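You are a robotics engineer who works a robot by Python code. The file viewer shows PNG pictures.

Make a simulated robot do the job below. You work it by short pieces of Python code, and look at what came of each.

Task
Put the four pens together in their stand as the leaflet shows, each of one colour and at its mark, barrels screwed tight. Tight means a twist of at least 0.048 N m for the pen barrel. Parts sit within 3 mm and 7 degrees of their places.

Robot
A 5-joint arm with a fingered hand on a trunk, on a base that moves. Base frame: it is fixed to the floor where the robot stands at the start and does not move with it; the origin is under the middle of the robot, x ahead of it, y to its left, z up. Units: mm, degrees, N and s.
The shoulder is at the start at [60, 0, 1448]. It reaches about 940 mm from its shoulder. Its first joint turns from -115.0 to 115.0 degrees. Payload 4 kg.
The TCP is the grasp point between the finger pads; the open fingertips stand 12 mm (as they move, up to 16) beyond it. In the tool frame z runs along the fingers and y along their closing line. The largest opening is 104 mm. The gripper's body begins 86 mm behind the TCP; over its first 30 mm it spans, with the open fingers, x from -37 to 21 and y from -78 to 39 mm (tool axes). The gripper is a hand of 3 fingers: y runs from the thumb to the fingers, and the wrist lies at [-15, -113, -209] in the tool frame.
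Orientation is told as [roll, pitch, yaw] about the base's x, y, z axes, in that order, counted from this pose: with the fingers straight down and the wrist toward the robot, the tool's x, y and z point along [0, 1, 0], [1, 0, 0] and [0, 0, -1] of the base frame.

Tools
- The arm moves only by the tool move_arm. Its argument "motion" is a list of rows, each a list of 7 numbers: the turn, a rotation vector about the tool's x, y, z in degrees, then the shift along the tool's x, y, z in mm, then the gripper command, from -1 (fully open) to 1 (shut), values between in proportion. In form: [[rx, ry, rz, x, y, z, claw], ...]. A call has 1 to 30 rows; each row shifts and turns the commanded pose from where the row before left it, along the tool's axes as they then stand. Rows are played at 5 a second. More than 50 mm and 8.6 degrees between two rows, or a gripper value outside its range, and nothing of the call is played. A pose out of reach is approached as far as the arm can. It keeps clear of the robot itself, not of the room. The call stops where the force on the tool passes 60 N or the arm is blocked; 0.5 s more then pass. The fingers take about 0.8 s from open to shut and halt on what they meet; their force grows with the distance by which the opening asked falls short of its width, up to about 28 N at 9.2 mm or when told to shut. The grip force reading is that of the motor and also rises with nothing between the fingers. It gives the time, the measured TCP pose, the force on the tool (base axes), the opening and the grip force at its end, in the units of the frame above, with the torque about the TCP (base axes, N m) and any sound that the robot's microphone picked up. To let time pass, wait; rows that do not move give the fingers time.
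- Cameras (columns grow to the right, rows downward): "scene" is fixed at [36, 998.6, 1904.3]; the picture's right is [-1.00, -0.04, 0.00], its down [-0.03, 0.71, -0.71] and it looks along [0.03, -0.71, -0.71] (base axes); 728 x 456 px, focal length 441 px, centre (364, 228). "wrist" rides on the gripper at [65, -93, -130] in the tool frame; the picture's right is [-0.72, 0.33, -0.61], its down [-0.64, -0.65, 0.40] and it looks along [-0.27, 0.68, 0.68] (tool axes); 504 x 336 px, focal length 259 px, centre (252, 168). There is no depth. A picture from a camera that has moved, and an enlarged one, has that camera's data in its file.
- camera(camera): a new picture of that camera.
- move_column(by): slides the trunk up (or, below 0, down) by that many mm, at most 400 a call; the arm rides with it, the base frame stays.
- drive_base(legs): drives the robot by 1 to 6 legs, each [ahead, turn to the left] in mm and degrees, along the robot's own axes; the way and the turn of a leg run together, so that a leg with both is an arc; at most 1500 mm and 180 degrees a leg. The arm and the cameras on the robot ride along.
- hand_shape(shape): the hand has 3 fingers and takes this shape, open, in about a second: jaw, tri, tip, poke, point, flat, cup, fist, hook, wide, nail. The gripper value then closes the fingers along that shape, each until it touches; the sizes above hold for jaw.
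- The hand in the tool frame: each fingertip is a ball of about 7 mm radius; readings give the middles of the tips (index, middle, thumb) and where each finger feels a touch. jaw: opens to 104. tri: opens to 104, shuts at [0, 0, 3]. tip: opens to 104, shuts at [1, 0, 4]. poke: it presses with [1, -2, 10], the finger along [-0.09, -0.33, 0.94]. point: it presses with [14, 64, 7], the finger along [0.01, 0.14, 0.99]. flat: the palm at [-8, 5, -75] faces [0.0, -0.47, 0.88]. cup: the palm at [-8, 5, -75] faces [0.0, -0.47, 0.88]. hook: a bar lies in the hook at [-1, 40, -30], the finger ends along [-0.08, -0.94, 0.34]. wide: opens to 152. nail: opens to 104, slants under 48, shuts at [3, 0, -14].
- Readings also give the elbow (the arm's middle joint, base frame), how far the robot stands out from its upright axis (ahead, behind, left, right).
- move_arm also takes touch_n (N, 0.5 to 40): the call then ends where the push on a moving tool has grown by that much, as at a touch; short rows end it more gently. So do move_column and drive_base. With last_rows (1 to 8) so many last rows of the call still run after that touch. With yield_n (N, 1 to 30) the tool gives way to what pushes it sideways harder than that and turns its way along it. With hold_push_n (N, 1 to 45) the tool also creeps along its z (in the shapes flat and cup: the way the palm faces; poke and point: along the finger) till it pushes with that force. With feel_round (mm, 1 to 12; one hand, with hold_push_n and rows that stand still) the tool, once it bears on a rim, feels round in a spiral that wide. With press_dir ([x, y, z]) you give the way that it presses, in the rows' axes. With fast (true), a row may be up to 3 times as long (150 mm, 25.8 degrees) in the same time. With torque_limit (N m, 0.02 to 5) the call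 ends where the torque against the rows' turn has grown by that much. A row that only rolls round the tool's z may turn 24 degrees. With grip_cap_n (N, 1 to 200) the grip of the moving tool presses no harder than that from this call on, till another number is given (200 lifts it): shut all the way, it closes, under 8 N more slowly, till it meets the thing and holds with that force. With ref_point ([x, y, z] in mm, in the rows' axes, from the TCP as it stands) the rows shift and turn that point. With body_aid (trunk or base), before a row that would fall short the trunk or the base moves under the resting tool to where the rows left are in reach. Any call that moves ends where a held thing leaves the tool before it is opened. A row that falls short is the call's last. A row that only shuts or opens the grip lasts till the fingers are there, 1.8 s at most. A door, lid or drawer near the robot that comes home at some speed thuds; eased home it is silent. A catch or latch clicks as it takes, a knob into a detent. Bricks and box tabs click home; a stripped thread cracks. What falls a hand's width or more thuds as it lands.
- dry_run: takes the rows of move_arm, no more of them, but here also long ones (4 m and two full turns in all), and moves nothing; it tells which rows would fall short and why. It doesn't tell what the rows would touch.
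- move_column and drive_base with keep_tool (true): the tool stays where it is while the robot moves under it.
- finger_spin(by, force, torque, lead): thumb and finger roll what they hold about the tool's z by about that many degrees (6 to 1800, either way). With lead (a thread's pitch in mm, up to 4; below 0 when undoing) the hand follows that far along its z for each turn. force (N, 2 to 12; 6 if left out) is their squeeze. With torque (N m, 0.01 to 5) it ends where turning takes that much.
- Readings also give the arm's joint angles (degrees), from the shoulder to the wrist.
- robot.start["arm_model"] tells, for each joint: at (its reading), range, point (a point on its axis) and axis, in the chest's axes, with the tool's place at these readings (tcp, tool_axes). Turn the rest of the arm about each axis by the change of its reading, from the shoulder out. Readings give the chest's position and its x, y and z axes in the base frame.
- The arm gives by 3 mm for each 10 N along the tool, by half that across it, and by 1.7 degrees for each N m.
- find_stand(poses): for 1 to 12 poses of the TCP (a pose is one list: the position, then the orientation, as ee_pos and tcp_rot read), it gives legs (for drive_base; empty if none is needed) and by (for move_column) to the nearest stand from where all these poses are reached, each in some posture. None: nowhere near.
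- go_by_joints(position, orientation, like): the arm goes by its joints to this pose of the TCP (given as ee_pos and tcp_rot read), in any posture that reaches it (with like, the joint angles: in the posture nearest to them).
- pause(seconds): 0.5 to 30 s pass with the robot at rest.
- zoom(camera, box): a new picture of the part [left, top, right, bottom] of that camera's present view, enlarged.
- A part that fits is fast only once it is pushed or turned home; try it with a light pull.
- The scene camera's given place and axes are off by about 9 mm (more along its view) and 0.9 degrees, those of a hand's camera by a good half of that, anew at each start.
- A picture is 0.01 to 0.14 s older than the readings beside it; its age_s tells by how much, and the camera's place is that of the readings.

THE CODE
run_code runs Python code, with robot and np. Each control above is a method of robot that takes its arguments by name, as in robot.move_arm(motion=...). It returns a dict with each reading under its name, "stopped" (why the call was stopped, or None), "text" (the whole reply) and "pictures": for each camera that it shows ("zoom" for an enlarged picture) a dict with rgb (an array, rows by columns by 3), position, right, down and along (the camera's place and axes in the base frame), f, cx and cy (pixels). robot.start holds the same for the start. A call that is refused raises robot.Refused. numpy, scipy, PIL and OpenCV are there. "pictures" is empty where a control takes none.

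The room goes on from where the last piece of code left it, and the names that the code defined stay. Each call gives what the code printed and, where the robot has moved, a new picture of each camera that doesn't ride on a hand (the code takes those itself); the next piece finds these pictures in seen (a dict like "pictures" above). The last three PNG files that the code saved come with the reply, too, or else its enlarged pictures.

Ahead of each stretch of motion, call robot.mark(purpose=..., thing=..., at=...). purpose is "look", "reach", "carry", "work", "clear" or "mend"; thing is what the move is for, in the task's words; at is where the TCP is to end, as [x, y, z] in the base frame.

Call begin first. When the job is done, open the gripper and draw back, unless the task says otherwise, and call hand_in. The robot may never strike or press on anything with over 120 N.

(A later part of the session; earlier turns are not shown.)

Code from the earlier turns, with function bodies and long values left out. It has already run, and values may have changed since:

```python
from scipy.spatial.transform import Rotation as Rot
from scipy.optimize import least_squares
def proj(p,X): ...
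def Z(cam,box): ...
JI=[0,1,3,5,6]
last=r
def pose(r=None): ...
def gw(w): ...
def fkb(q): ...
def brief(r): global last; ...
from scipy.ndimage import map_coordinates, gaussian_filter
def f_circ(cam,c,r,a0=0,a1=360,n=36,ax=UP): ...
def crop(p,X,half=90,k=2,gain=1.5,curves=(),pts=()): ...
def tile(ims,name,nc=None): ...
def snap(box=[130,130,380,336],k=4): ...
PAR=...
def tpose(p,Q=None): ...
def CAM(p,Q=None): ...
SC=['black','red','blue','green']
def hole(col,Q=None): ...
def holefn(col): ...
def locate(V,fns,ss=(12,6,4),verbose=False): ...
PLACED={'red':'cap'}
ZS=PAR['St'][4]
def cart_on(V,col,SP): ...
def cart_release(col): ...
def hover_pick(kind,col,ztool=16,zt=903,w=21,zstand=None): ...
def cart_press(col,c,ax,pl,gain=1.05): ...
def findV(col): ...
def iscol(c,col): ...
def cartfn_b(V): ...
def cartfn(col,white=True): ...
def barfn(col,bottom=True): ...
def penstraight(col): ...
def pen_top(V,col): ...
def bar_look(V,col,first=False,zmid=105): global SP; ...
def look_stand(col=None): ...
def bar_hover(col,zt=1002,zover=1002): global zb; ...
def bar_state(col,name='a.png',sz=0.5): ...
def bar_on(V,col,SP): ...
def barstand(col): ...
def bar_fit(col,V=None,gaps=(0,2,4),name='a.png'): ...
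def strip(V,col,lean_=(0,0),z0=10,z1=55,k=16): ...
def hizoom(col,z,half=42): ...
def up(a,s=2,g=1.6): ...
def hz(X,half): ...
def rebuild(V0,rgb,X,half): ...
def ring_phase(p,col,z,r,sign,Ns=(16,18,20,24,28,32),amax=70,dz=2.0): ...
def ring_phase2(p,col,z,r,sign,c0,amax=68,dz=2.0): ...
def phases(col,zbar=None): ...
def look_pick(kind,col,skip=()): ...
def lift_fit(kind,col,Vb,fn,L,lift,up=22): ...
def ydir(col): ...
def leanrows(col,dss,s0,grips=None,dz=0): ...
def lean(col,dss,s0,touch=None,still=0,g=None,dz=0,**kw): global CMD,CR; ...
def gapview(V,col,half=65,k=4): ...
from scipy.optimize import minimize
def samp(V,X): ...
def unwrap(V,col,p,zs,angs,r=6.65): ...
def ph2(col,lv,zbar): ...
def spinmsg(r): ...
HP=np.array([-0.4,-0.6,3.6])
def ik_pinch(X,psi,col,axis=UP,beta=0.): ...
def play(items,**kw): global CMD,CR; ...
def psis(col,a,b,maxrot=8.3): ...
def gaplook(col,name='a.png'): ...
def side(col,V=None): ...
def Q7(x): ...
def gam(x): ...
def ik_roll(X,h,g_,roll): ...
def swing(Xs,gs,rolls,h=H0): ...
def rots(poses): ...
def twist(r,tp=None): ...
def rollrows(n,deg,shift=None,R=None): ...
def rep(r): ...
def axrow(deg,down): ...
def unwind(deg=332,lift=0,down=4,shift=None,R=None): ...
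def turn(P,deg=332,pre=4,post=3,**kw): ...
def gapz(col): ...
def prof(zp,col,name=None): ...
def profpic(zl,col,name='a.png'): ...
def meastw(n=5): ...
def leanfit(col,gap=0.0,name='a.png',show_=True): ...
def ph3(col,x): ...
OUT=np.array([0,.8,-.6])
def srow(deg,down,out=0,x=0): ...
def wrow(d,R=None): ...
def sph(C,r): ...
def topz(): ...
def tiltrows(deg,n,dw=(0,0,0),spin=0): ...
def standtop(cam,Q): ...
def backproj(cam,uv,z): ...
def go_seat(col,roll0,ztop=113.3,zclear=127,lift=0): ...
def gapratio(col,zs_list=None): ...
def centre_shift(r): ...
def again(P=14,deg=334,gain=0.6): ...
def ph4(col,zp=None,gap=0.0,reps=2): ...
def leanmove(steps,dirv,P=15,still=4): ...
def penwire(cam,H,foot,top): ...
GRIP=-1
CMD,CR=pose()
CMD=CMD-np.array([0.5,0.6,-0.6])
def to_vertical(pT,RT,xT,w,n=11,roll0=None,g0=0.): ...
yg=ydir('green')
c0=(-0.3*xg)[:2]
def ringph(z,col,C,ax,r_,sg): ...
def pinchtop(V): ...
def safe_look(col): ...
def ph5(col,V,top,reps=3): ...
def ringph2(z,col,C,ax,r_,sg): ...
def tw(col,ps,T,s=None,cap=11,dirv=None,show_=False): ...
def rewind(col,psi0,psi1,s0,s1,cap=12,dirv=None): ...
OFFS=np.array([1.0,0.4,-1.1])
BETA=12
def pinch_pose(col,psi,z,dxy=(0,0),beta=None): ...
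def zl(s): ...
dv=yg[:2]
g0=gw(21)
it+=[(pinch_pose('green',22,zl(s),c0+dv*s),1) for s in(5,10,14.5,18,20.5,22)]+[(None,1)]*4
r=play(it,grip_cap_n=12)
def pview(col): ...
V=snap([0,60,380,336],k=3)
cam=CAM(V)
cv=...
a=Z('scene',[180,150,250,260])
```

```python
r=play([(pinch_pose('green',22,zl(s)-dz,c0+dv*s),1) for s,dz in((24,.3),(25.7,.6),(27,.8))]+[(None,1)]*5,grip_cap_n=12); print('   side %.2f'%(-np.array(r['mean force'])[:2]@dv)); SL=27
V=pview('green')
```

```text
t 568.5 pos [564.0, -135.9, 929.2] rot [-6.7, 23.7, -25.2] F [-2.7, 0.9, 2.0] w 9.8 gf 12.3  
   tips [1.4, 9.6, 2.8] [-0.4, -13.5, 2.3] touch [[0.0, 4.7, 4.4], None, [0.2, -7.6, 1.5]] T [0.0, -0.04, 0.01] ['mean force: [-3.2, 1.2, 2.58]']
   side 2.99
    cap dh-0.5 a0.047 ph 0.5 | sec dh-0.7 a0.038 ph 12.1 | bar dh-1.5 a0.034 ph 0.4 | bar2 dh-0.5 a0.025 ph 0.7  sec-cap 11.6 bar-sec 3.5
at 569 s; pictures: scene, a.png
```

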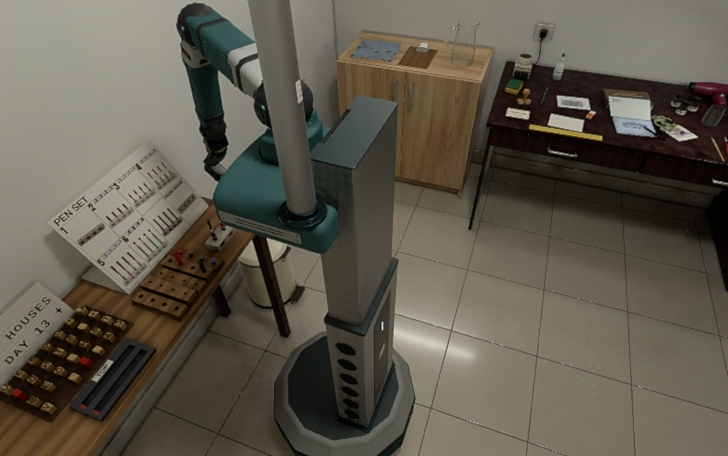

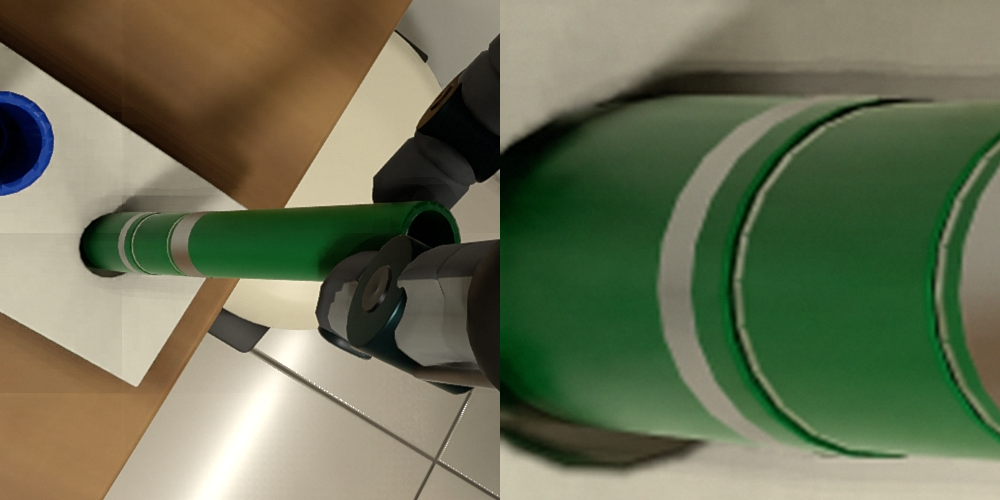

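```python
def twist_to(col,ps,T,cap=12,dz=.8,**kw):
    global CMD,CR
    y0=last['tcp_rot'][2]
    r=play([(pinch_pose(col,p,zl(SL)-dz,c0+dv*SL),1) for p in ps],grip_cap_n=cap,**({'torque_limit':T} if T else {}),**kw); print('   yaw change %.1f'%(r['tcp_rot'][2]-y0)); return r
r=twist_to('green',np.linspace(22,-20,7)[1:],0.04); V=pview('green')
```

```text
Traceback (most recent call last):
  File "code209", line 6, in <module>
    r=twist_to('green',np.linspace(22,-20,7)[1:],0.04); V=pview('green')
  File "code209", line 5, in twist_to
    r=play([(pinch_pose(col,p,zl(SL)-dz,c0+dv*SL),1) for p in ps],grip_cap_n=cap,**({'torque_limit':T} if T else {}),**kw); print('   yaw change %.1f'%(r['tcp_rot'][2]-y0)); return r
  File "code151", line 11, in play
    r=run(rows_from(CMD,CR,poses,[g for _,g in items]),**kw)
  File "code64", line 6, in run
    r=brief(robot.move_arm(motion=al,**kw)); GRIP=rows[-1][6]; return r
            ~~~~~~~~~~~~~~^^^^^^^^^^^^^^^^
Refused: row 1 steps farther than a row can; nothing moved
at 569 s; pictures: scene
```

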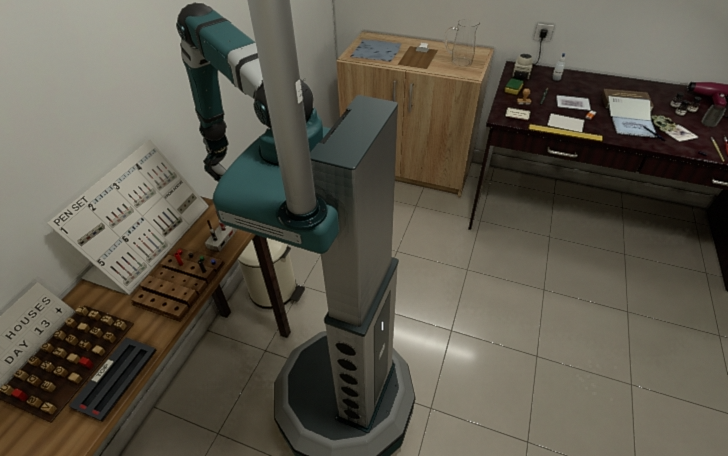

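```python
P_=[pinch_pose('green',p,zl(SL)-.8,c0+dv*SL) for p in np.linspace(22,-20,8)]; print(rots(P_))
axp=np.r_[dv*SL/120,1]; axp/=np.linalg.norm(axp)
for a,b in zip(P_,P_[1:]):
    w=Rot.from_matrix(b[1]@a[1].T).as_rotvec(degrees=True); print(np.round(w@axp,2),np.round(w@a[1][:,1],2),np.round(np.linalg.norm(w),2))
```

```text
(array([0. , 7.7, 7.5, 7.5, 7.4, 7.5, 7.5, 7.6]), array([0. , 0.4, 0.4, 0.3, 0.3, 0.3, 0.3, 0.4]))
-6.84 4.79 7.67
-6.81 4.57 7.54
-6.8 4.44 7.47
-6.8 4.39 7.45
-6.8 4.42 7.46
-6.82 4.53 7.52
-6.85 4.74 7.64
at 569 s; pictures: none, as the robot has not moved
```

```python
r=twist_to('green',np.linspace(22,-20,8)[1:],0.04); V=pview('green')
```

```text
t 570.7 pos [563.4, -137.5, 930.1] rot [5.9, 24.0, -70.7] F [-4.2, 0.7, 1.0] w 10.1 gf 11.7 STOP stopped in row 7: the torque grew by the amount asked; the commanded pose is now the measured one
STOPPED in 7 of 7
   tips [1.4, 9.6, 2.8] [-0.1, -12.9, 2.8] touch [[-0.2, 4.2, 3.8], None, [1.5, -7.9, 1.8]] T [-0.01, 0.02, 0.02] []
   yaw change -45.5
    cap dh+1.9 a0.048 ph 13.6 | sec dh-0.7 a0.054 ph 2.6 | bar dh+1.1 a0.052 ph 9.3 | bar2 dh-0.6 a0.048 ph 10.2  sec-cap 4.0 bar-sec 7.1
at 571 s; pictures: scene, a.png
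```

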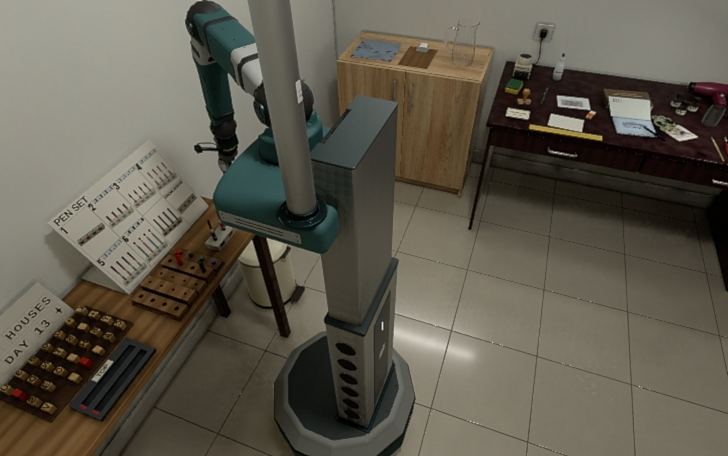

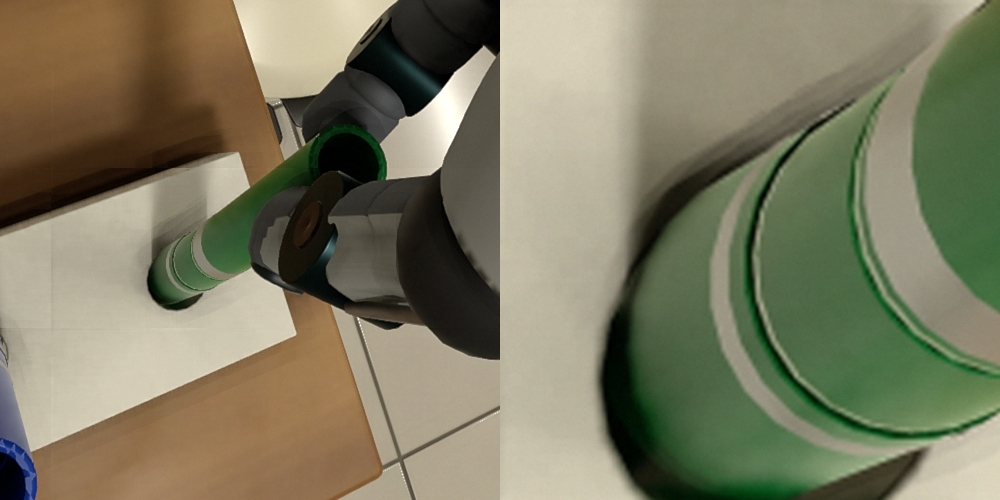

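```python
def resync(col,dz=.8):
    global CMD,CR
    R=pose()[1]; ps=np.arange(-40,40,1.); k=np.argmin([Rot.from_matrix(pinch_pose(col,p,zl(SL)-dz,c0+dv*SL)[1].T@R).magnitude() for p in ps[::4]])*4
    ps=ps[k]+np.arange(-3,3.1,.5); P_=[pinch_pose(col,p,zl(SL)-dz,c0+dv*SL) for p in ps]; e=[Rot.from_matrix(q[1].T@R).magnitude() for q in P_]; k=np.argmin(e)
    CMD,CR=P_[k]; print('psi',ps[k],'err deg %.1f'%np.degrees(e[k]),'read-cmd',pose()[0]-CMD); return ps[k]
psi=resync('green')
r=twist_to('green',[psi-6.3],0.052); V=pview('green')
```

```text
psi -19.5 err deg 0.1 read-cmd [ 1.77  2.31 -0.33]
t 571.5 pos [563.1, -137.5, 930.0] rot [8.5, 23.4, -77.7] F [-3.4, 0.8, 3.2] w 10.5 gf 12.0  
   tips [1.4, 9.6, 2.8] [0.0, -13.4, 3.0] touch [[0.6, 5.2, 4.0], None, [0.4, -7.7, 0.8]] T [-0.01, 0.02, 0.04] []
   yaw change -7.0
    cap dh+0.9 a0.050 ph 13.7 | sec dh-0.6 a0.065 ph 11.7 | bar dh+1.0 a0.061 ph 1.7 | bar2 dh-0.8 a0.056 ph 1.7  sec-cap 13.0 bar-sec 4.9
at 572 s; pictures: scene, a.png
```

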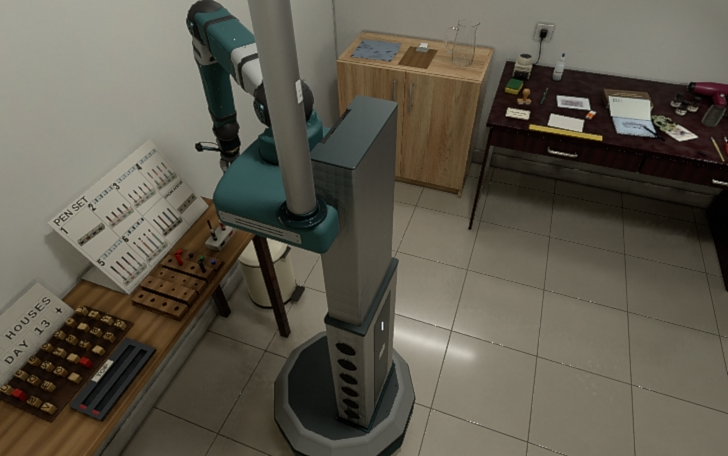

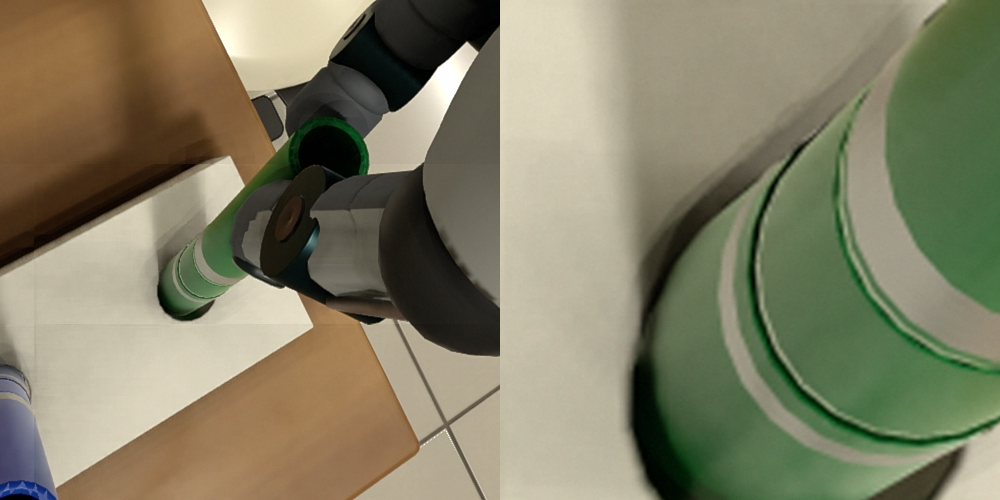

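```python
def regrip(col,psi0,psi1,s0,s1,cap=12,dz=.8):
    g0=gw(21); n=int(np.ceil(abs(psi1-psi0)/14))
    it=[(pinch_pose(col,psi0,zl(s),c0+dv*s),1) for s in np.array([.75,.45,.2,.06])*s0]+[(None,g0)]
    it+=[(pinch_pose(col,p,102.3,c0),g0) for p in np.linspace(psi0,psi1,n+1)[1:]]+[(None,g0),(None,g0),(None,1)]
    it+=[(pinch_pose(col,psi1,zl(s)-dz*(s/s1)**4,c0+dv*s),1) for s in np.array([.22,.47,.7,.86,.95,1])*s1]+[(None,1)]*4
    r=play(it,grip_cap_n=cap,fast=True); F=np.array(r['mean force']); print('   side %.2f'%np.hypot(*F[:2])); return r
r=regrip('green',psi-6.3,27,SL,27,cap=13); V=pview('green')
```

```text
t 577.3 pos [563.4, -133.6, 928.9] rot [-8.8, 23.2, -19.9] F [-3.9, 1.6, 2.1] w 10.7 gf 13.6  
   tips [2.1, 9.5, 2.6] [0.0, -13.4, 3.0] touch [[1.8, 5.1, 3.4], None, [0.6, -8.7, 1.2]] T [0.01, -0.04, 0.02] ['mean force: [-2.86, 1.63, 1.17]']
   side 3.29
    cap dh-0.4 a0.033 ph 1.6 | sec dh-0.6 a0.036 ph 10.0 | bar dh-1.0 a0.027 ph 2.0 | bar2 dh-0.6 a0.029 ph 2.9  sec-cap 8.4 bar-sec 7.5
at 577 s; pictures: scene, a.png
```

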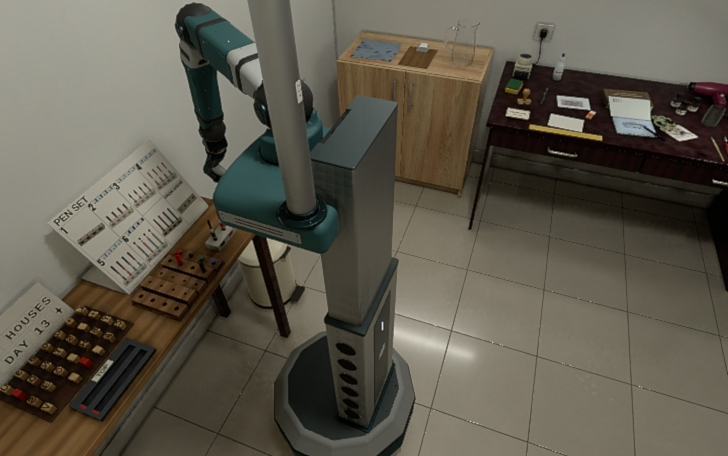

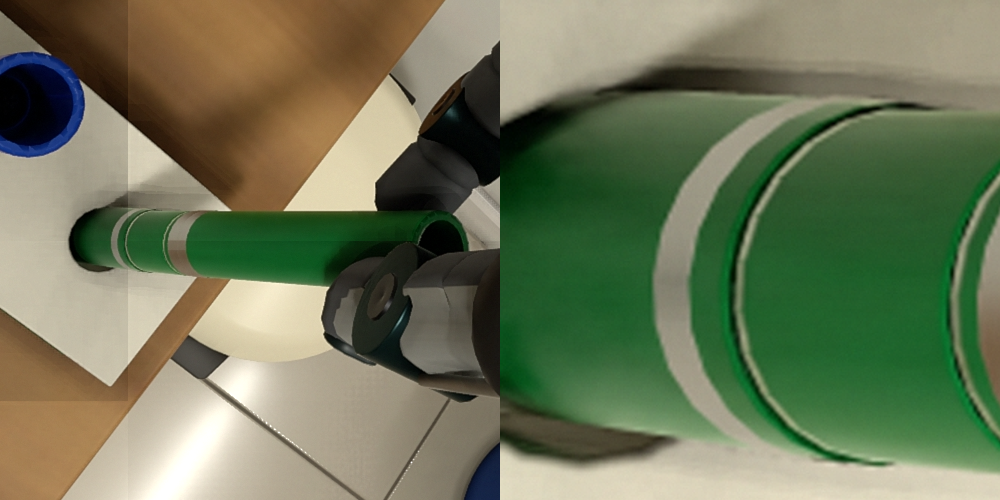

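```python
r=twist_to('green',[18,2,-14,-25],0.056,cap=13,fast=True); V=pview('green')
```

```text
t 579.0 pos [563.9, -136.2, 929.6] rot [8.2, 23.5, -76.7] F [-0.2, -0.5, 0.2] w 0.1 gf 3.5 STOP stopped in row 4: the held thing left the tool; the commanded pose is now the measured one
STOPPED in 4 of 4
   tips [0.7, 6.8, 4.7] [0.2, -7.0, 3.2] touch None T [0.03, -0.01, 0.0] []
   yaw change -56.8
    cap dh+3.5 a0.039 ph 12.8 | sec dh+1.3 a0.031 ph 11.2 | bar dh+3.7 a0.012 ph 10.9 | bar2 dh-1.1 a0.006 ph 1.7  sec-cap 13.4 bar-sec 0.8
at 579 s; pictures: scene, a.png
```

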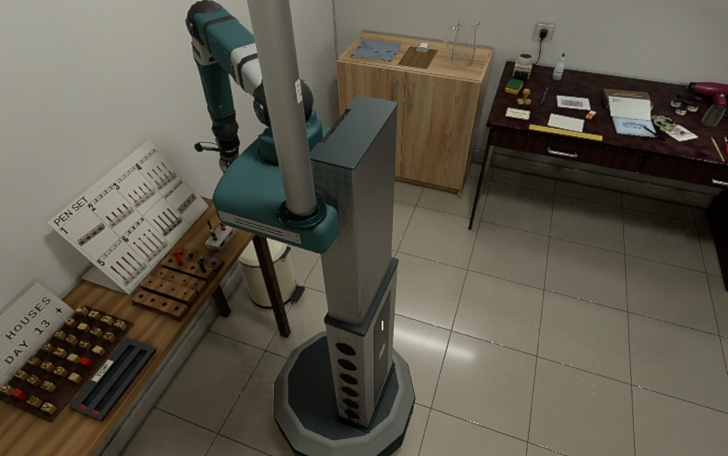

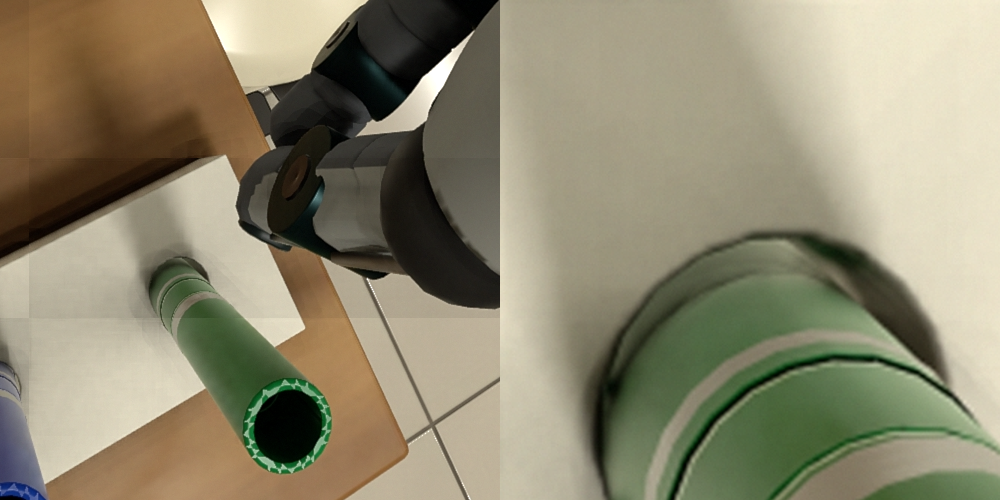

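```python
CMD,CR=pinch_pose('green',-25,zl(SL)-.8,c0+dv*SL); print(pose()[0]-CMD)
V=snap([0,60,380,336],k=3); locate(V,[standtop],ss=(14,7,4)); cam=CAM(V)
def findtop(V,col,z,guess,r=6.6,rng=7):
    cam=CAM(V); I=V['rgb'].astype(float); G=[gaussian_filter(I,(1.2,1.2,0),order=o) for o in((0,1,0),(1,0,0))]; best=None
    def sc(d):
        s=0
        for rr in(r,5.15):
            f=f_circ(cam,hole(col)+[d[0],d[1],z],rr); uv=proj(cam,f[0]); n=proj(cam,f[0]+f[1]*.1)-uv; n/=np.linalg.norm(n,axis=1)[:,None]
            g=sum(np.stack([map_coordinates(G[k][...,c],[uv[:,1]-.5,uv[:,0]-.5],order=1) for c in range(3)],-1)*n[:,k:k+1] for k in(0,1)); s+=np.sqrt(np.linalg.norm(g,axis=1)).sum()
        return -s
    grid=[(guess[0]+a,guess[1]+b) for a in np.arange(-rng,rng+.1,.5) for b in np.arange(-rng,rng+.1,.5)]; d=min(grid,key=sc); d=minimize(sc,d,method='Nelder-Mead',options=dict(initial_simplex=[d,np.add(d,(.3,0)),np.add(d,(0,.3))])).x
    print(col,'top offset',d); return d
tg=findtop(V,'green',110.5,(-9,5),rng=8)
cv=[proj(cam,F[0]) for _,F in standtop(cam,PAR)]+[proj(cam,f_circ(cam,hole(c)+[d[0],d[1],z],rr)[0]) for c,d,z,rr in(('blue',(0,0),0,7.5),('green',(0,0),0,7.5),('green',tg,110.5,6.6))]
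tile([crop(V,np.array([570,414]),410,1.2,1.4,curves=cv)],'a.png')
zb5=ph5('blue',V,hole('blue')+[0,0,101],reps=3); tile([up(z['rgb'],1.3,1.6) for z in zb5],'b.png')
```

```text
[ 2.61  3.68 -0.85]
seen [ 564.53 -138.33  930.24] seen-cmd [ 3.24  1.55 -0.21] seen-read [ 0.63 -2.13  0.64] n 17 rms 0.05
green top offset [-4.56 11.38]
    cap dh-2.7 a0.045 ph 4.9 | sec dh-0.7 a0.063 ph 3.8 | bar dh-3.8 a0.013 ph 5.6 | bar2 dh+0.1 a0.032 ph 6.4  sec-cap 14.0 bar-sec 2.4
at 579 s; pictures: a.png, b.png
```

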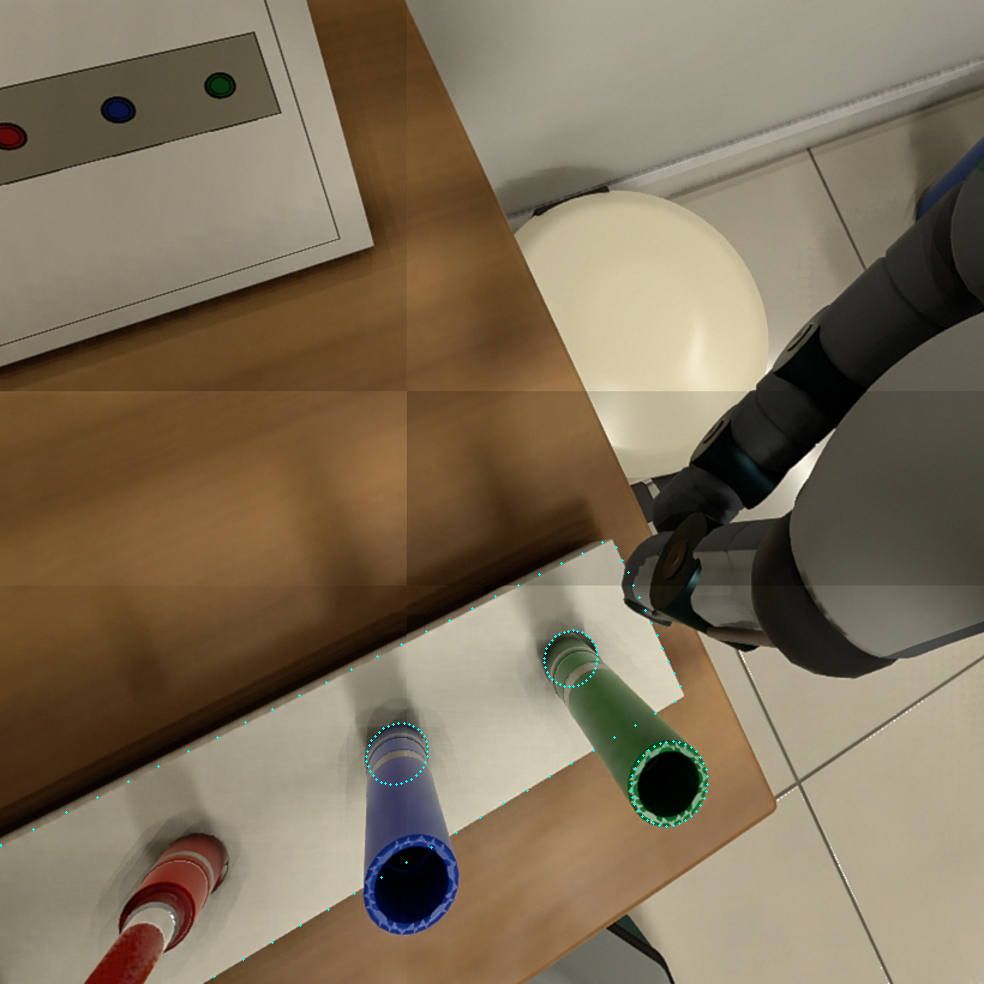

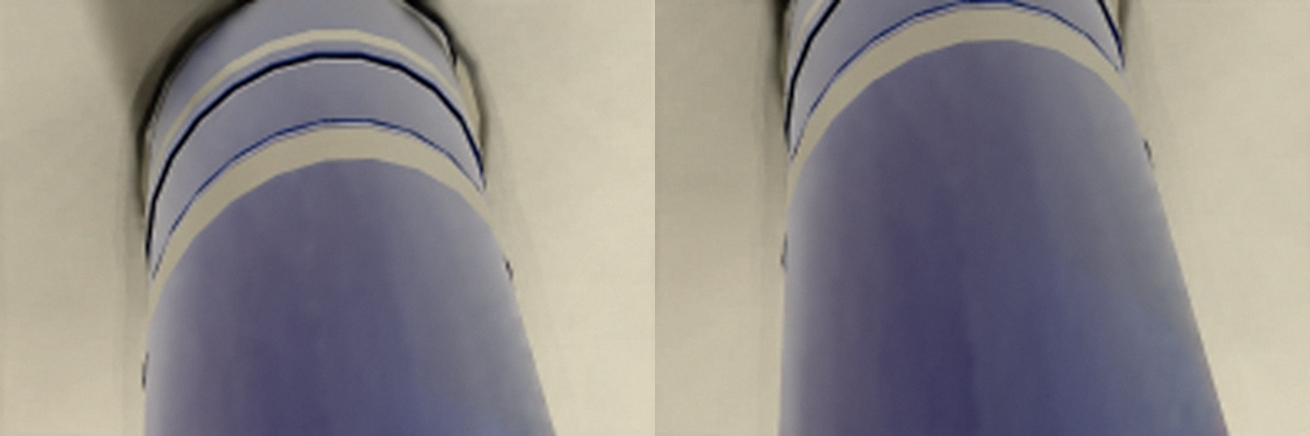

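```python
def ik_az(X,az,h=None):
    h=HP if h is None else h; ro=-(az+42)
    for _ in range(3):
        p,R,x=ik_roll(X,h,0,ro); o=R@OUT; e=(np.degrees(np.arctan2(o[1],o[0]))-az+180)%360-180; ro+=e
    return ik_roll(X,h,0,ro)
def azpose(col,xy,z,az): return ik_az(hole(col)+[xy[0],xy[1],z]-OFFS,az)[:2]
t,R=tpose(V); OFFS=np.array([0.6,-0.5,-0.6]); CMD=t-OFFS
def curjoints():
    def f(x): p,R=fkb(Q7(x)); return np.r_[p-CMD,Rot.from_matrix(R.T@CR).as_rotvec()*300]
    return least_squares(f,np.array(last['joint angles'])[JI]).x
def to_az(col,xy,z,az,w,n=None,zup=None):
    x0=curjoints(); g0_=gam(x0); X0=CMD+CR@HP; X1=hole(col)+[xy[0],xy[1],z]-OFFS; x1=ik_az(X1,az)[2]
    n=n or int(np.ceil((abs(x1[4]-x0[4])+abs(g0_)*.5)/7.6))+1; u=np.arange(1,n+1)/n; a=np.clip((u*n-2)/(n-2),0,1); a=a*a*(3-2*a); zs_=X0[2]+(X1[2]-X0[2])*(1-(1-u)**3)
    poses=swing([np.r_[X0[:2]+(X1-X0)[:2]*k,zz] for k,zz in zip(a,zs_)],g0_*(1-u),x0[4]+(x1[4]-x0[4])*u,HP); print('max rot',rots(poses)[0].max())
    return play([(p,GRIP+(gw(w)-GRIP)*min(1,k*2)) for p,k in zip(poses,u)])
robot.mark(purpose='mend',thing='green pen barrel',at=(hole('green')+[tg[0],tg[1],102]).tolist())
r=to_az('green',tg,134,15,30)
def hoverlook(col,guess=(0,0),rng=3):
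    V=snap([110,110,380,336],k=4); locate(V,[standtop]+[holefn(c) for c in SC if c!=col and c not in PLACED],ss=(14,7,4)); cam=CAM(V); d=findtop(V,col,110.5,guess,rng=rng); t,R=tpose(V)
    e=hole(col)+[d[0],d[1],0]-(t+R@HP); print('   top - pinch: x %.2f outward %.2f'%(e@R[:,0],e@(R@OUT)),'pinch z %.1f'%(-e[2]))
    cv=[proj(cam,F[0]) for _,F in standtop(cam,PAR)]+[proj(cam,f_circ(cam,hole(col),7.5)[0]),proj(cam,f_circ(cam,hole(col)+[d[0],d[1],110.5],6.6)[0])]
    tile([crop(V,proj(cam,hole(col)+[d[0],d[1],80]),260,1.5,1.4,curves=cv)],'a.png'); return V,d
V,tg=hoverlook('green',tg)
```

```text
max rot 7.0
t 582.3 pos [542.2, -103.2, 963.3] rot [0.0, 37.0, 15.2] F [-0.2, -0.9, 0.1] w 30.2 gf 0.1  
   tips [0.5, 22.5, 4.2] [0.0, -21.4, 3.2] touch None T [0.03, -0.05, 0.05] []
seen [ 542.13 -103.98  963.27] seen-cmd [ 0.22 -0.13 -1.38] seen-read [-0.07 -0.78 -0.03] n 12 rms 0.12
green top offset [-3.6  11.22]
   top - pinch: x -0.80 outward 1.47 pinch z 133.2
at 582 s; pictures: scene, a.png
```

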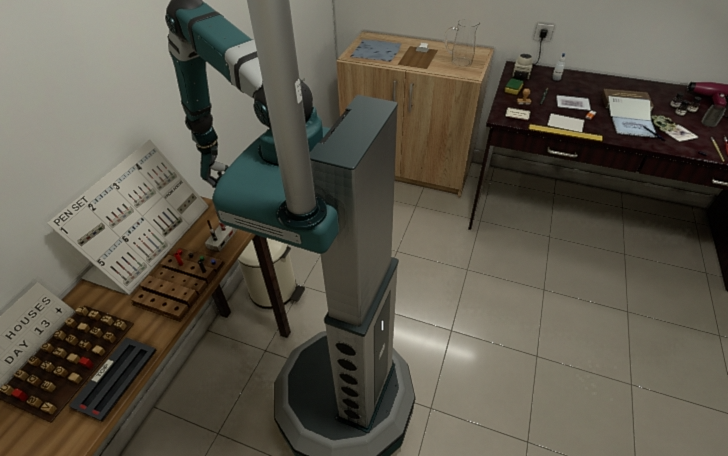

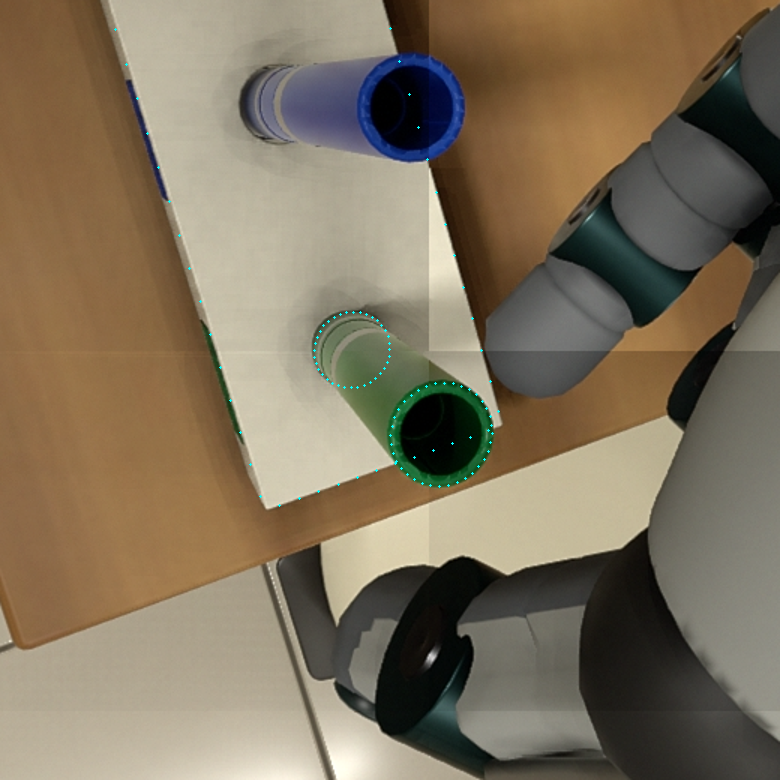

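```python
OFFS=np.array([0.25,-0.2,-1.3]); gxy=np.array(tg)*0.905; g0=gw(30)
r=play([(azpose('green',gxy+(tg-gxy)*k,z,15),g0) for k,z in((1,126),(1,116),(.8,107),(.3,101.5),(0,99))])
def griplook(col,guess,rng=2.5,zg=99):
    V=snap([110,110,380,336],k=4); locate(V,[standtop]+[holefn(c) for c in SC if c!=col and c not in PLACED],ss=(14,7,4)); cam=CAM(V); d=findtop(V,col,110.5,guess,rng=rng); t,R=tpose(V)
    P_=t+R@HP; k=(P_[2]-ZS+10.8)/121.3; e=hole(col)+[d[0]*k,d[1]*k,0]-P_; print('   axis - pinch: x %.2f outward %.2f'%(e@R[:,0],e@(R@OUT)),'pinch z %.1f'%(-e[2]))
    cv=[proj(cam,F[0]) for _,F in standtop(cam,PAR)]+[proj(cam,f_circ(cam,hole(col),7.5)[0]),proj(cam,f_circ(cam,hole(col)+[d[0],d[1],110.5],6.6)[0])]
    tile([crop(V,proj(cam,hole(col)+[d[0],d[1],80]),260,1.5,1.4,curves=cv)],'a.png'); e[2]=0; return V,e
V,e=griplook('green',tg)
```

```text
t 583.5 pos [544.1, -105.4, 929.3] rot [0.0, 36.9, 15.0] F [-0.5, 0.9, -0.1] w 30.2 gf 0.2  
   tips [0.5, 22.5, 4.2] [0.0, -21.4, 3.2] touch None T [0.0, -0.01, -0.01] []
seen [ 544.75 -105.94  929.2 ] seen-cmd [ 1.19 -0.56 -1.16] seen-read [ 0.65 -0.54 -0.1 ] n 11 rms 0.03
green top offset [-2.86 10.71]
   axis - pinch: x -0.01 outward -0.21 pinch z 99.1
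at 584 s; pictures: scene, a.png
```

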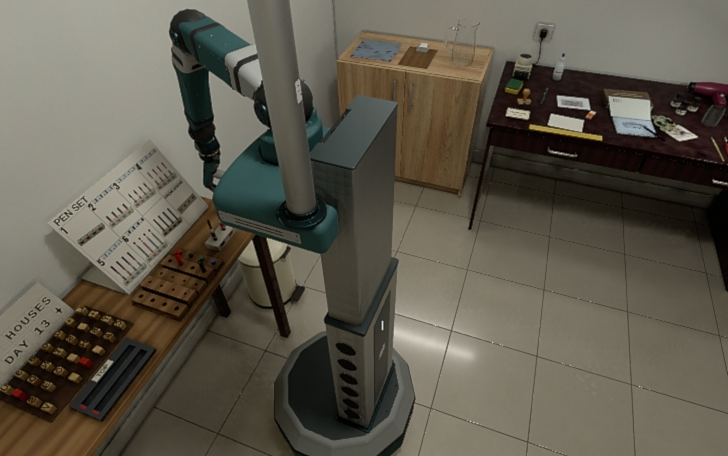

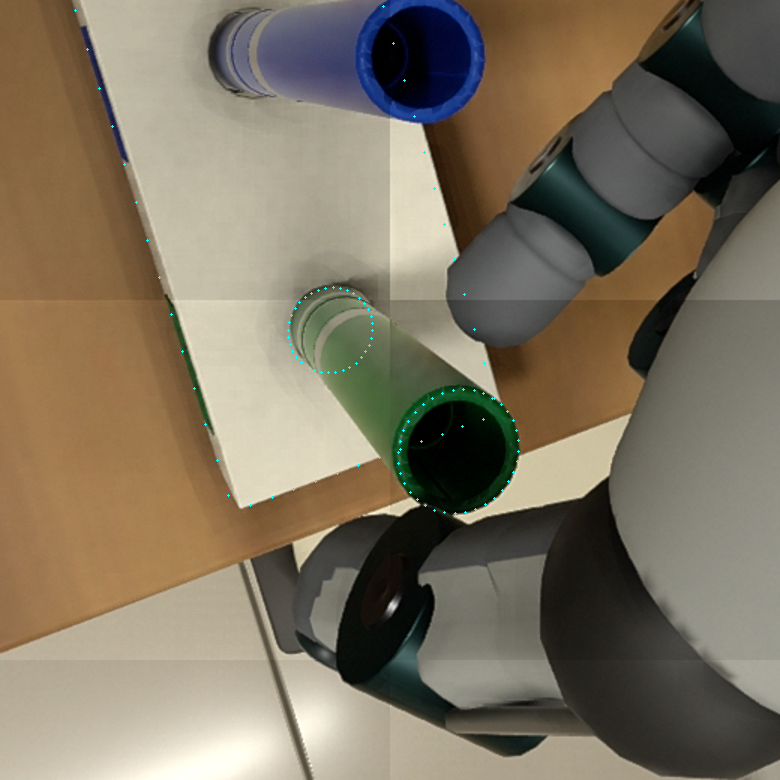

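```python
OFFS=np.array([0.7,-0.4,-1.2]); CMD=CMD.copy()
def zc(s): return 99-s*s/480
def U(az): return np.array([np.cos(np.radians(az)),np.sin(np.radians(az))])
p0=(CMD+CR@HP+OFFS-hole('green'))[:2]; SL=23
robot.mark(purpose='work',thing='green pen barrel',at=(hole('green')+[22,6,101]).tolist())
it=[(None,1),(None,1)]
for k in(.2,.45,.68,.84,.94,1): xy=p0+(U(15)*SL-p0)*k; it.append((azpose('green',xy,zc(np.linalg.norm(xy)),15),1))
r=play(it+[(None,1)]*4,grip_cap_n=13)
def side(r):
    F=np.array(r.get('mean force',r['contact_force'])); R=pose(r)[1]; print('   force outward %.2f x %.2f up %.2f  couple %.3f'%(F@(R@OUT),F@R[:,0],F[2],np.array(r['torque'])@R[:,0]))
side(r); V=pview('green')
```

```text
t 586.5 pos [569.6, -108.8, 927.7] rot [-0.2, 36.9, 14.9] F [-0.7, 1.3, 1.3] w 14.1 gf 12.9  
   tips [1.5, 11.3, 4.0] [0.2, -14.6, 2.1] touch [[2.6, 7.8, 6.2], None, [0.6, -9.8, -2.1]] T [0.02, -0.05, -0.02] ['mean force: [-1.36, 0.08, 0.19]']
   force outward -1.29 x 0.43 up 0.19  couple -0.053
    cap dh+3.1 a0.057 ph 4.9 | sec dh-1.3 a0.047 ph 5.4 | bar dh+0.1 a0.057 ph 8.3 | bar2 dh-1.4 a0.003 ph 14.9  sec-cap 0.5 bar-sec 2.9
at 587 s; pictures: scene, a.png
```

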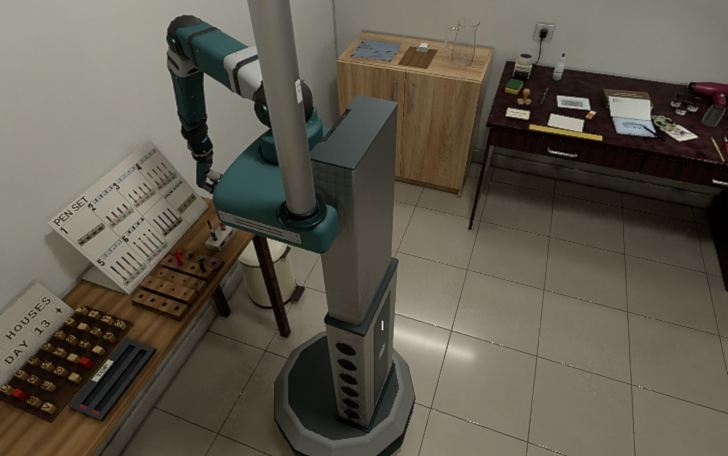

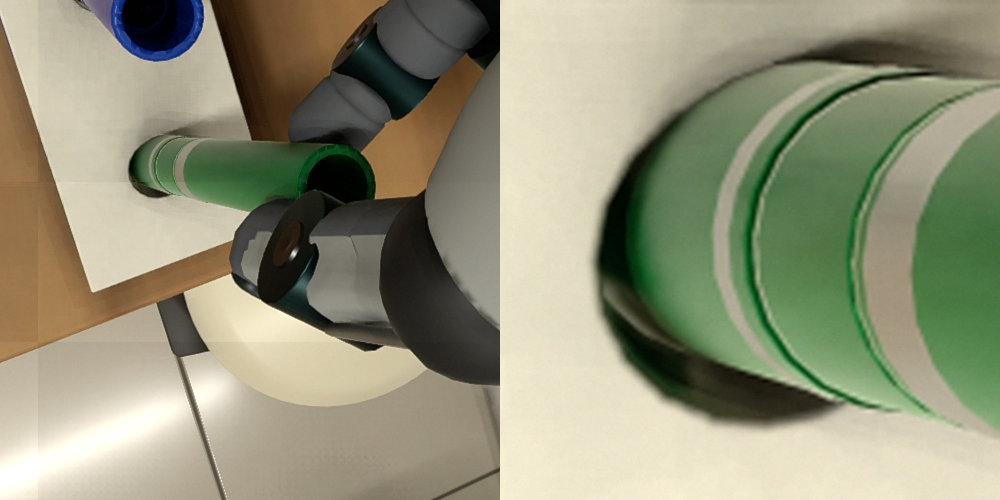

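```python
DZ=3.0; SL=25
r=play([(azpose('green',U(15)*s,zc(s)-dz,15),1) for s,dz in((23,1.5),(23.6,2.6),(25,DZ))]+[(None,1)]*5,grip_cap_n=13)
side(r); V=pview('green')
```

```text
t 588.2 pos [570.0, -108.5, 925.4] rot [-0.2, 36.9, 14.9] F [-1.6, 1.0, 3.0] w 14.0 gf 13.4  
   tips [1.1, 10.7, 2.8] [0.2, -14.6, 2.1] touch [[1.7, 7.0, 5.3], None, [0.9, -9.7, -2.4]] T [0.06, -0.03, 0.02] ['mean force: [-1.52, 0.53, 2.82]']
   force outward -1.33 x 0.90 up 2.82  couple -0.045
    cap dh+0.9 a0.055 ph 3.6 | sec dh-1.1 a0.056 ph 3.1 | bar dh-1.2 a0.042 ph 5.4 | bar2 dh-0.4 a0.053 ph 5.9  sec-cap 14.5 bar-sec 2.6
at 588 s; pictures: scene, a.png
```

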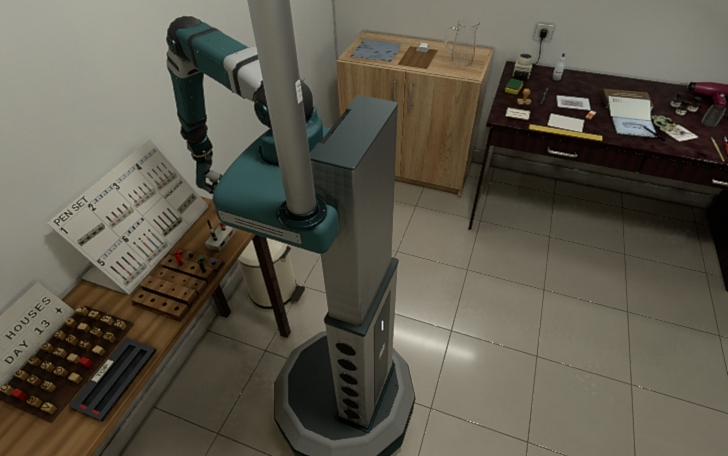

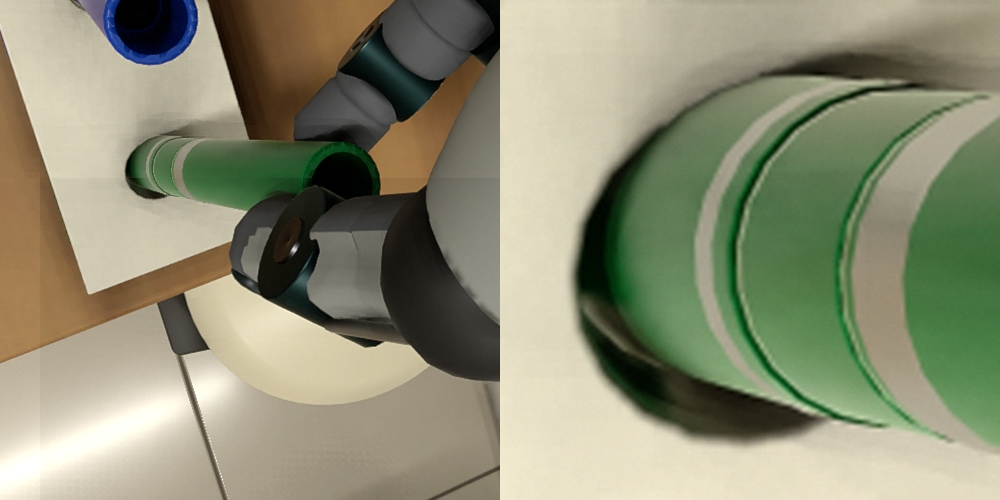

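```python
SL=27
def cone(col,azs,T=None,cap=13,pre=()):
    y0=last['tcp_rot'][2]
    r=play([(azpose(col,U(a)*s,zc(s)-DZ,a),1) for a,s in pre]+[(azpose(col,U(a)*SL,zc(SL)-DZ,a),1) for a in azs],grip_cap_n=cap,fast=True,**({'torque_limit':T} if T else {})); print('   yaw change %.1f'%((r['tcp_rot'][2]-y0+180)%360-180)); side(r); return r
r=play([(azpose('green',U(15)*SL,zc(SL)-DZ,15),1)],grip_cap_n=13)
r=cone('green',[3,-19,-42,-55],0.05); V=pview('green')
```

```text
t 588.7 pos [571.8, -107.9, 925.4] rot [-0.1, 37.0, 14.9] F [-3.1, 1.5, 2.9] w 14.0 gf 12.7  
   tips [1.1, 10.7, 2.8] [0.2, -14.6, 2.1] touch [[0.2, 6.4, 5.3], None, [0.9, -9.6, -2.2]] T [0.06, 0.0, -0.02] []
t 590.0 pos [568.5, -133.8, 924.2] rot [0.0, 37.3, -40.2] F [0.7, 1.1, -1.5] w 0.3 gf 4.3 STOP stopped in row 4: the held thing left the tool; the commanded pose is now the measured one
STOPPED in 4 of 4
   tips [0.3, 7.1, 3.8] [0.1, -8.9, 3.4] touch None T [-0.04, 0.05, -0.01] []
   yaw change -55.1
   force outward -0.16 x 1.29 up -1.50  couple 0.012
    cap dh+0.6 a0.028 ph 10.1 | sec dh-1.4 a0.020 ph 12.2 | bar dh-0.2 a0.062 ph 1.4 | bar2 dh+1.3 a0.028 ph 5.4  sec-cap 2.1 bar-sec 5.3
at 590 s; pictures: scene, a.png
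```

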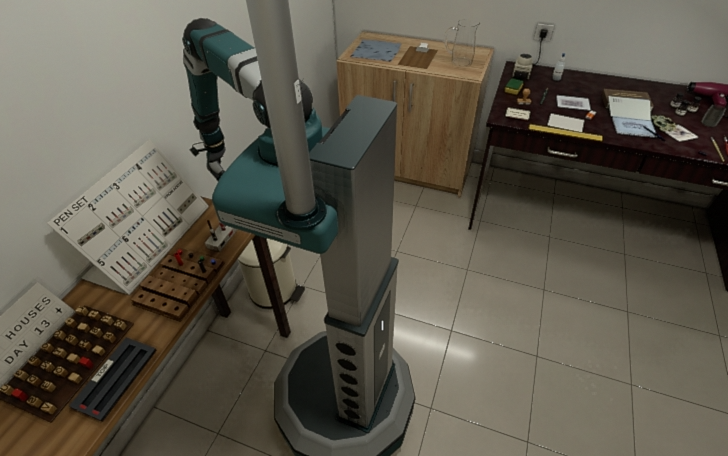

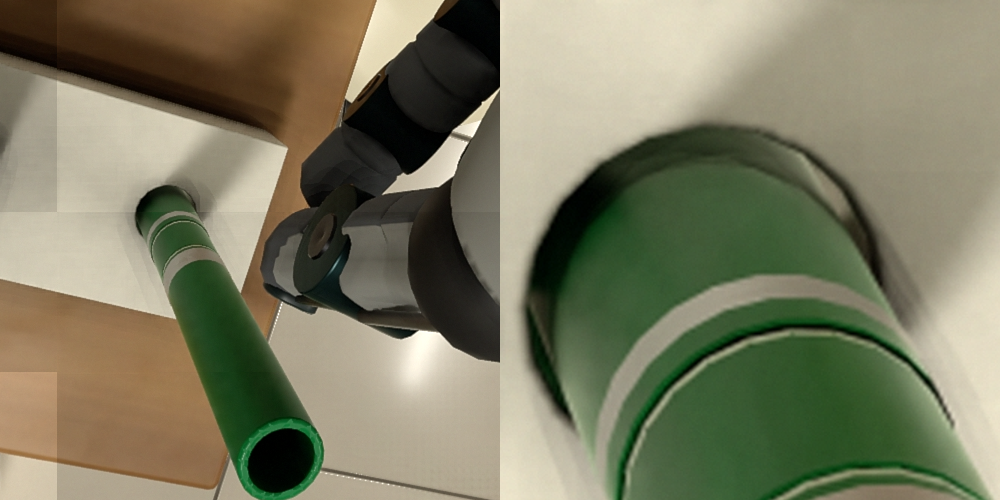

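```python
V=snap([60,90,380,336],k=3); locate(V,[standtop],ss=(14,7,4)); tg=findtop(V,'green',110.5,(-9,3),rng=8)
t,R=tpose(V); OFFS=np.array([0.6,-0.4,-1.0]); CMD=t-OFFS; CR=pose()[1]; x0=curjoints(); CR=fkb(Q7(x0))[1]; print(x0)
robot.mark(purpose='mend',thing='green pen barrel',at=(hole('green')+[tg[0],tg[1],102]).tolist())
X0=CMD+CR@HP; X1=hole('green')+[tg[0],tg[1],170]-OFFS; x1=ik_az(X1,10)[2]; u=np.arange(1,8)/7
poses=swing([np.r_[X0[:2]+(X1-X0)[:2]*max(0,(k-.3)/.7),X0[2]+(X1-X0)[2]*(1-(1-k)**2)] for k in u],0*u,x0[4]+(x1[4]-x0[4])*u,HP); print(rots(poses))
r=play([(p,1-1.0*k) for p,k in zip(poses,u)])
r=brief(robot.hand_shape(shape='tri')); GRIP=-1; print(r['fingertips'])
```

```text
seen [ 568.21 -134.01  924.09] seen-cmd [-0.29 -0.21 -0.11] seen-read [-0.29 -0.21 -0.11] n 16 rms 0.03
green top offset [-11.48  -4.33]
[28.18 80.4  74.8  25.08 -7.88]
(array([7.5, 7.5, 7.1, 7.1, 7.1, 7. , 7. ]), array([20.2, 17.1, 15.4, 13. , 10.6,  8.6,  7.4]))
t 591.9 pos [533.2, -121.4, 1000.4] rot [-0.4, 36.8, 9.6] F [0.4, -0.4, -0.1] w 50.3 gf 0.1  
   tips [0.2, 32.7, 4.5] [0.1, -33.0, 2.8] touch None T [0.01, 0.01, -0.01] []
t 592.8 pos [533.3, -121.4, 1000.2] rot [-0.2, 36.9, 9.6] F [0.4, -0.2, 1.3] w 100.3 gf 0.1  
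[[7.2, 58.5, 3.4], [-8.1, 51.6, 5.7], [-0.8, -59.1, 2.3]]
at 593 s; pictures: scene, 2587_zoom.png, 2588_zoom.png, 2589_zoom.png
```

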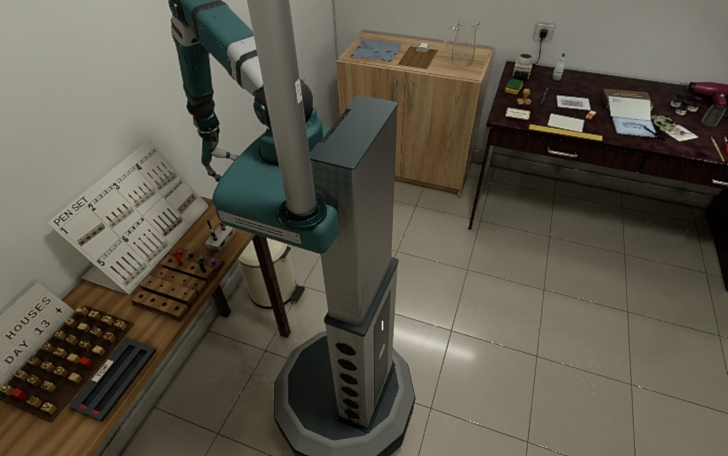

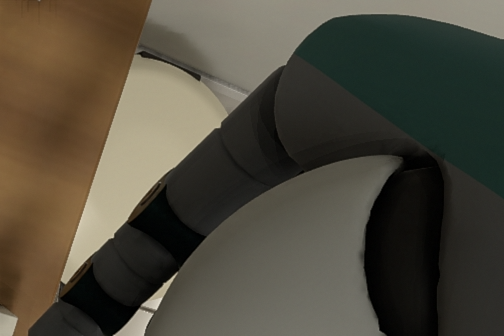

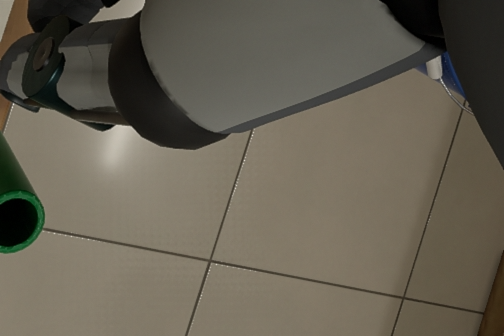

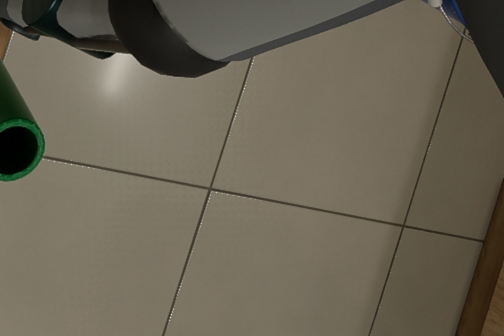

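```python
r=play([(azpose('green',tg,z,10),gw(w)) for z,w in((166,70),(157,44),(146,30),(138,28),(135,28))]); print(r['fingertips'])
V,tg=hoverlook('green',tg)
```

```text
t 594.3 pos [535.0, -122.1, 965.8] rot [-0.2, 36.9, 9.6] F [-0.4, -0.7, -0.5] w 30.9 gf 5.9  
   tips [9.4, 20.4, 4.0] [-0.3, -22.5, 1.8] touch None T [-0.01, 0.03, 0.0] []
[[9.4, 20.4, 4.0], [-9.0, 20.5, 2.6], [-0.3, -22.5, 1.8]]
seen [ 534.51 -122.57  963.08] seen-cmd [-0.56 -2.68 -2.98] seen-read [-0.49 -0.47 -2.72] n 20 rms 0.75
green top offset [-10.66  -5.09]
   top - pinch: x 1.52 outward 2.28 pinch z 133.0
at 594 s; pictures: scene, a.png
```

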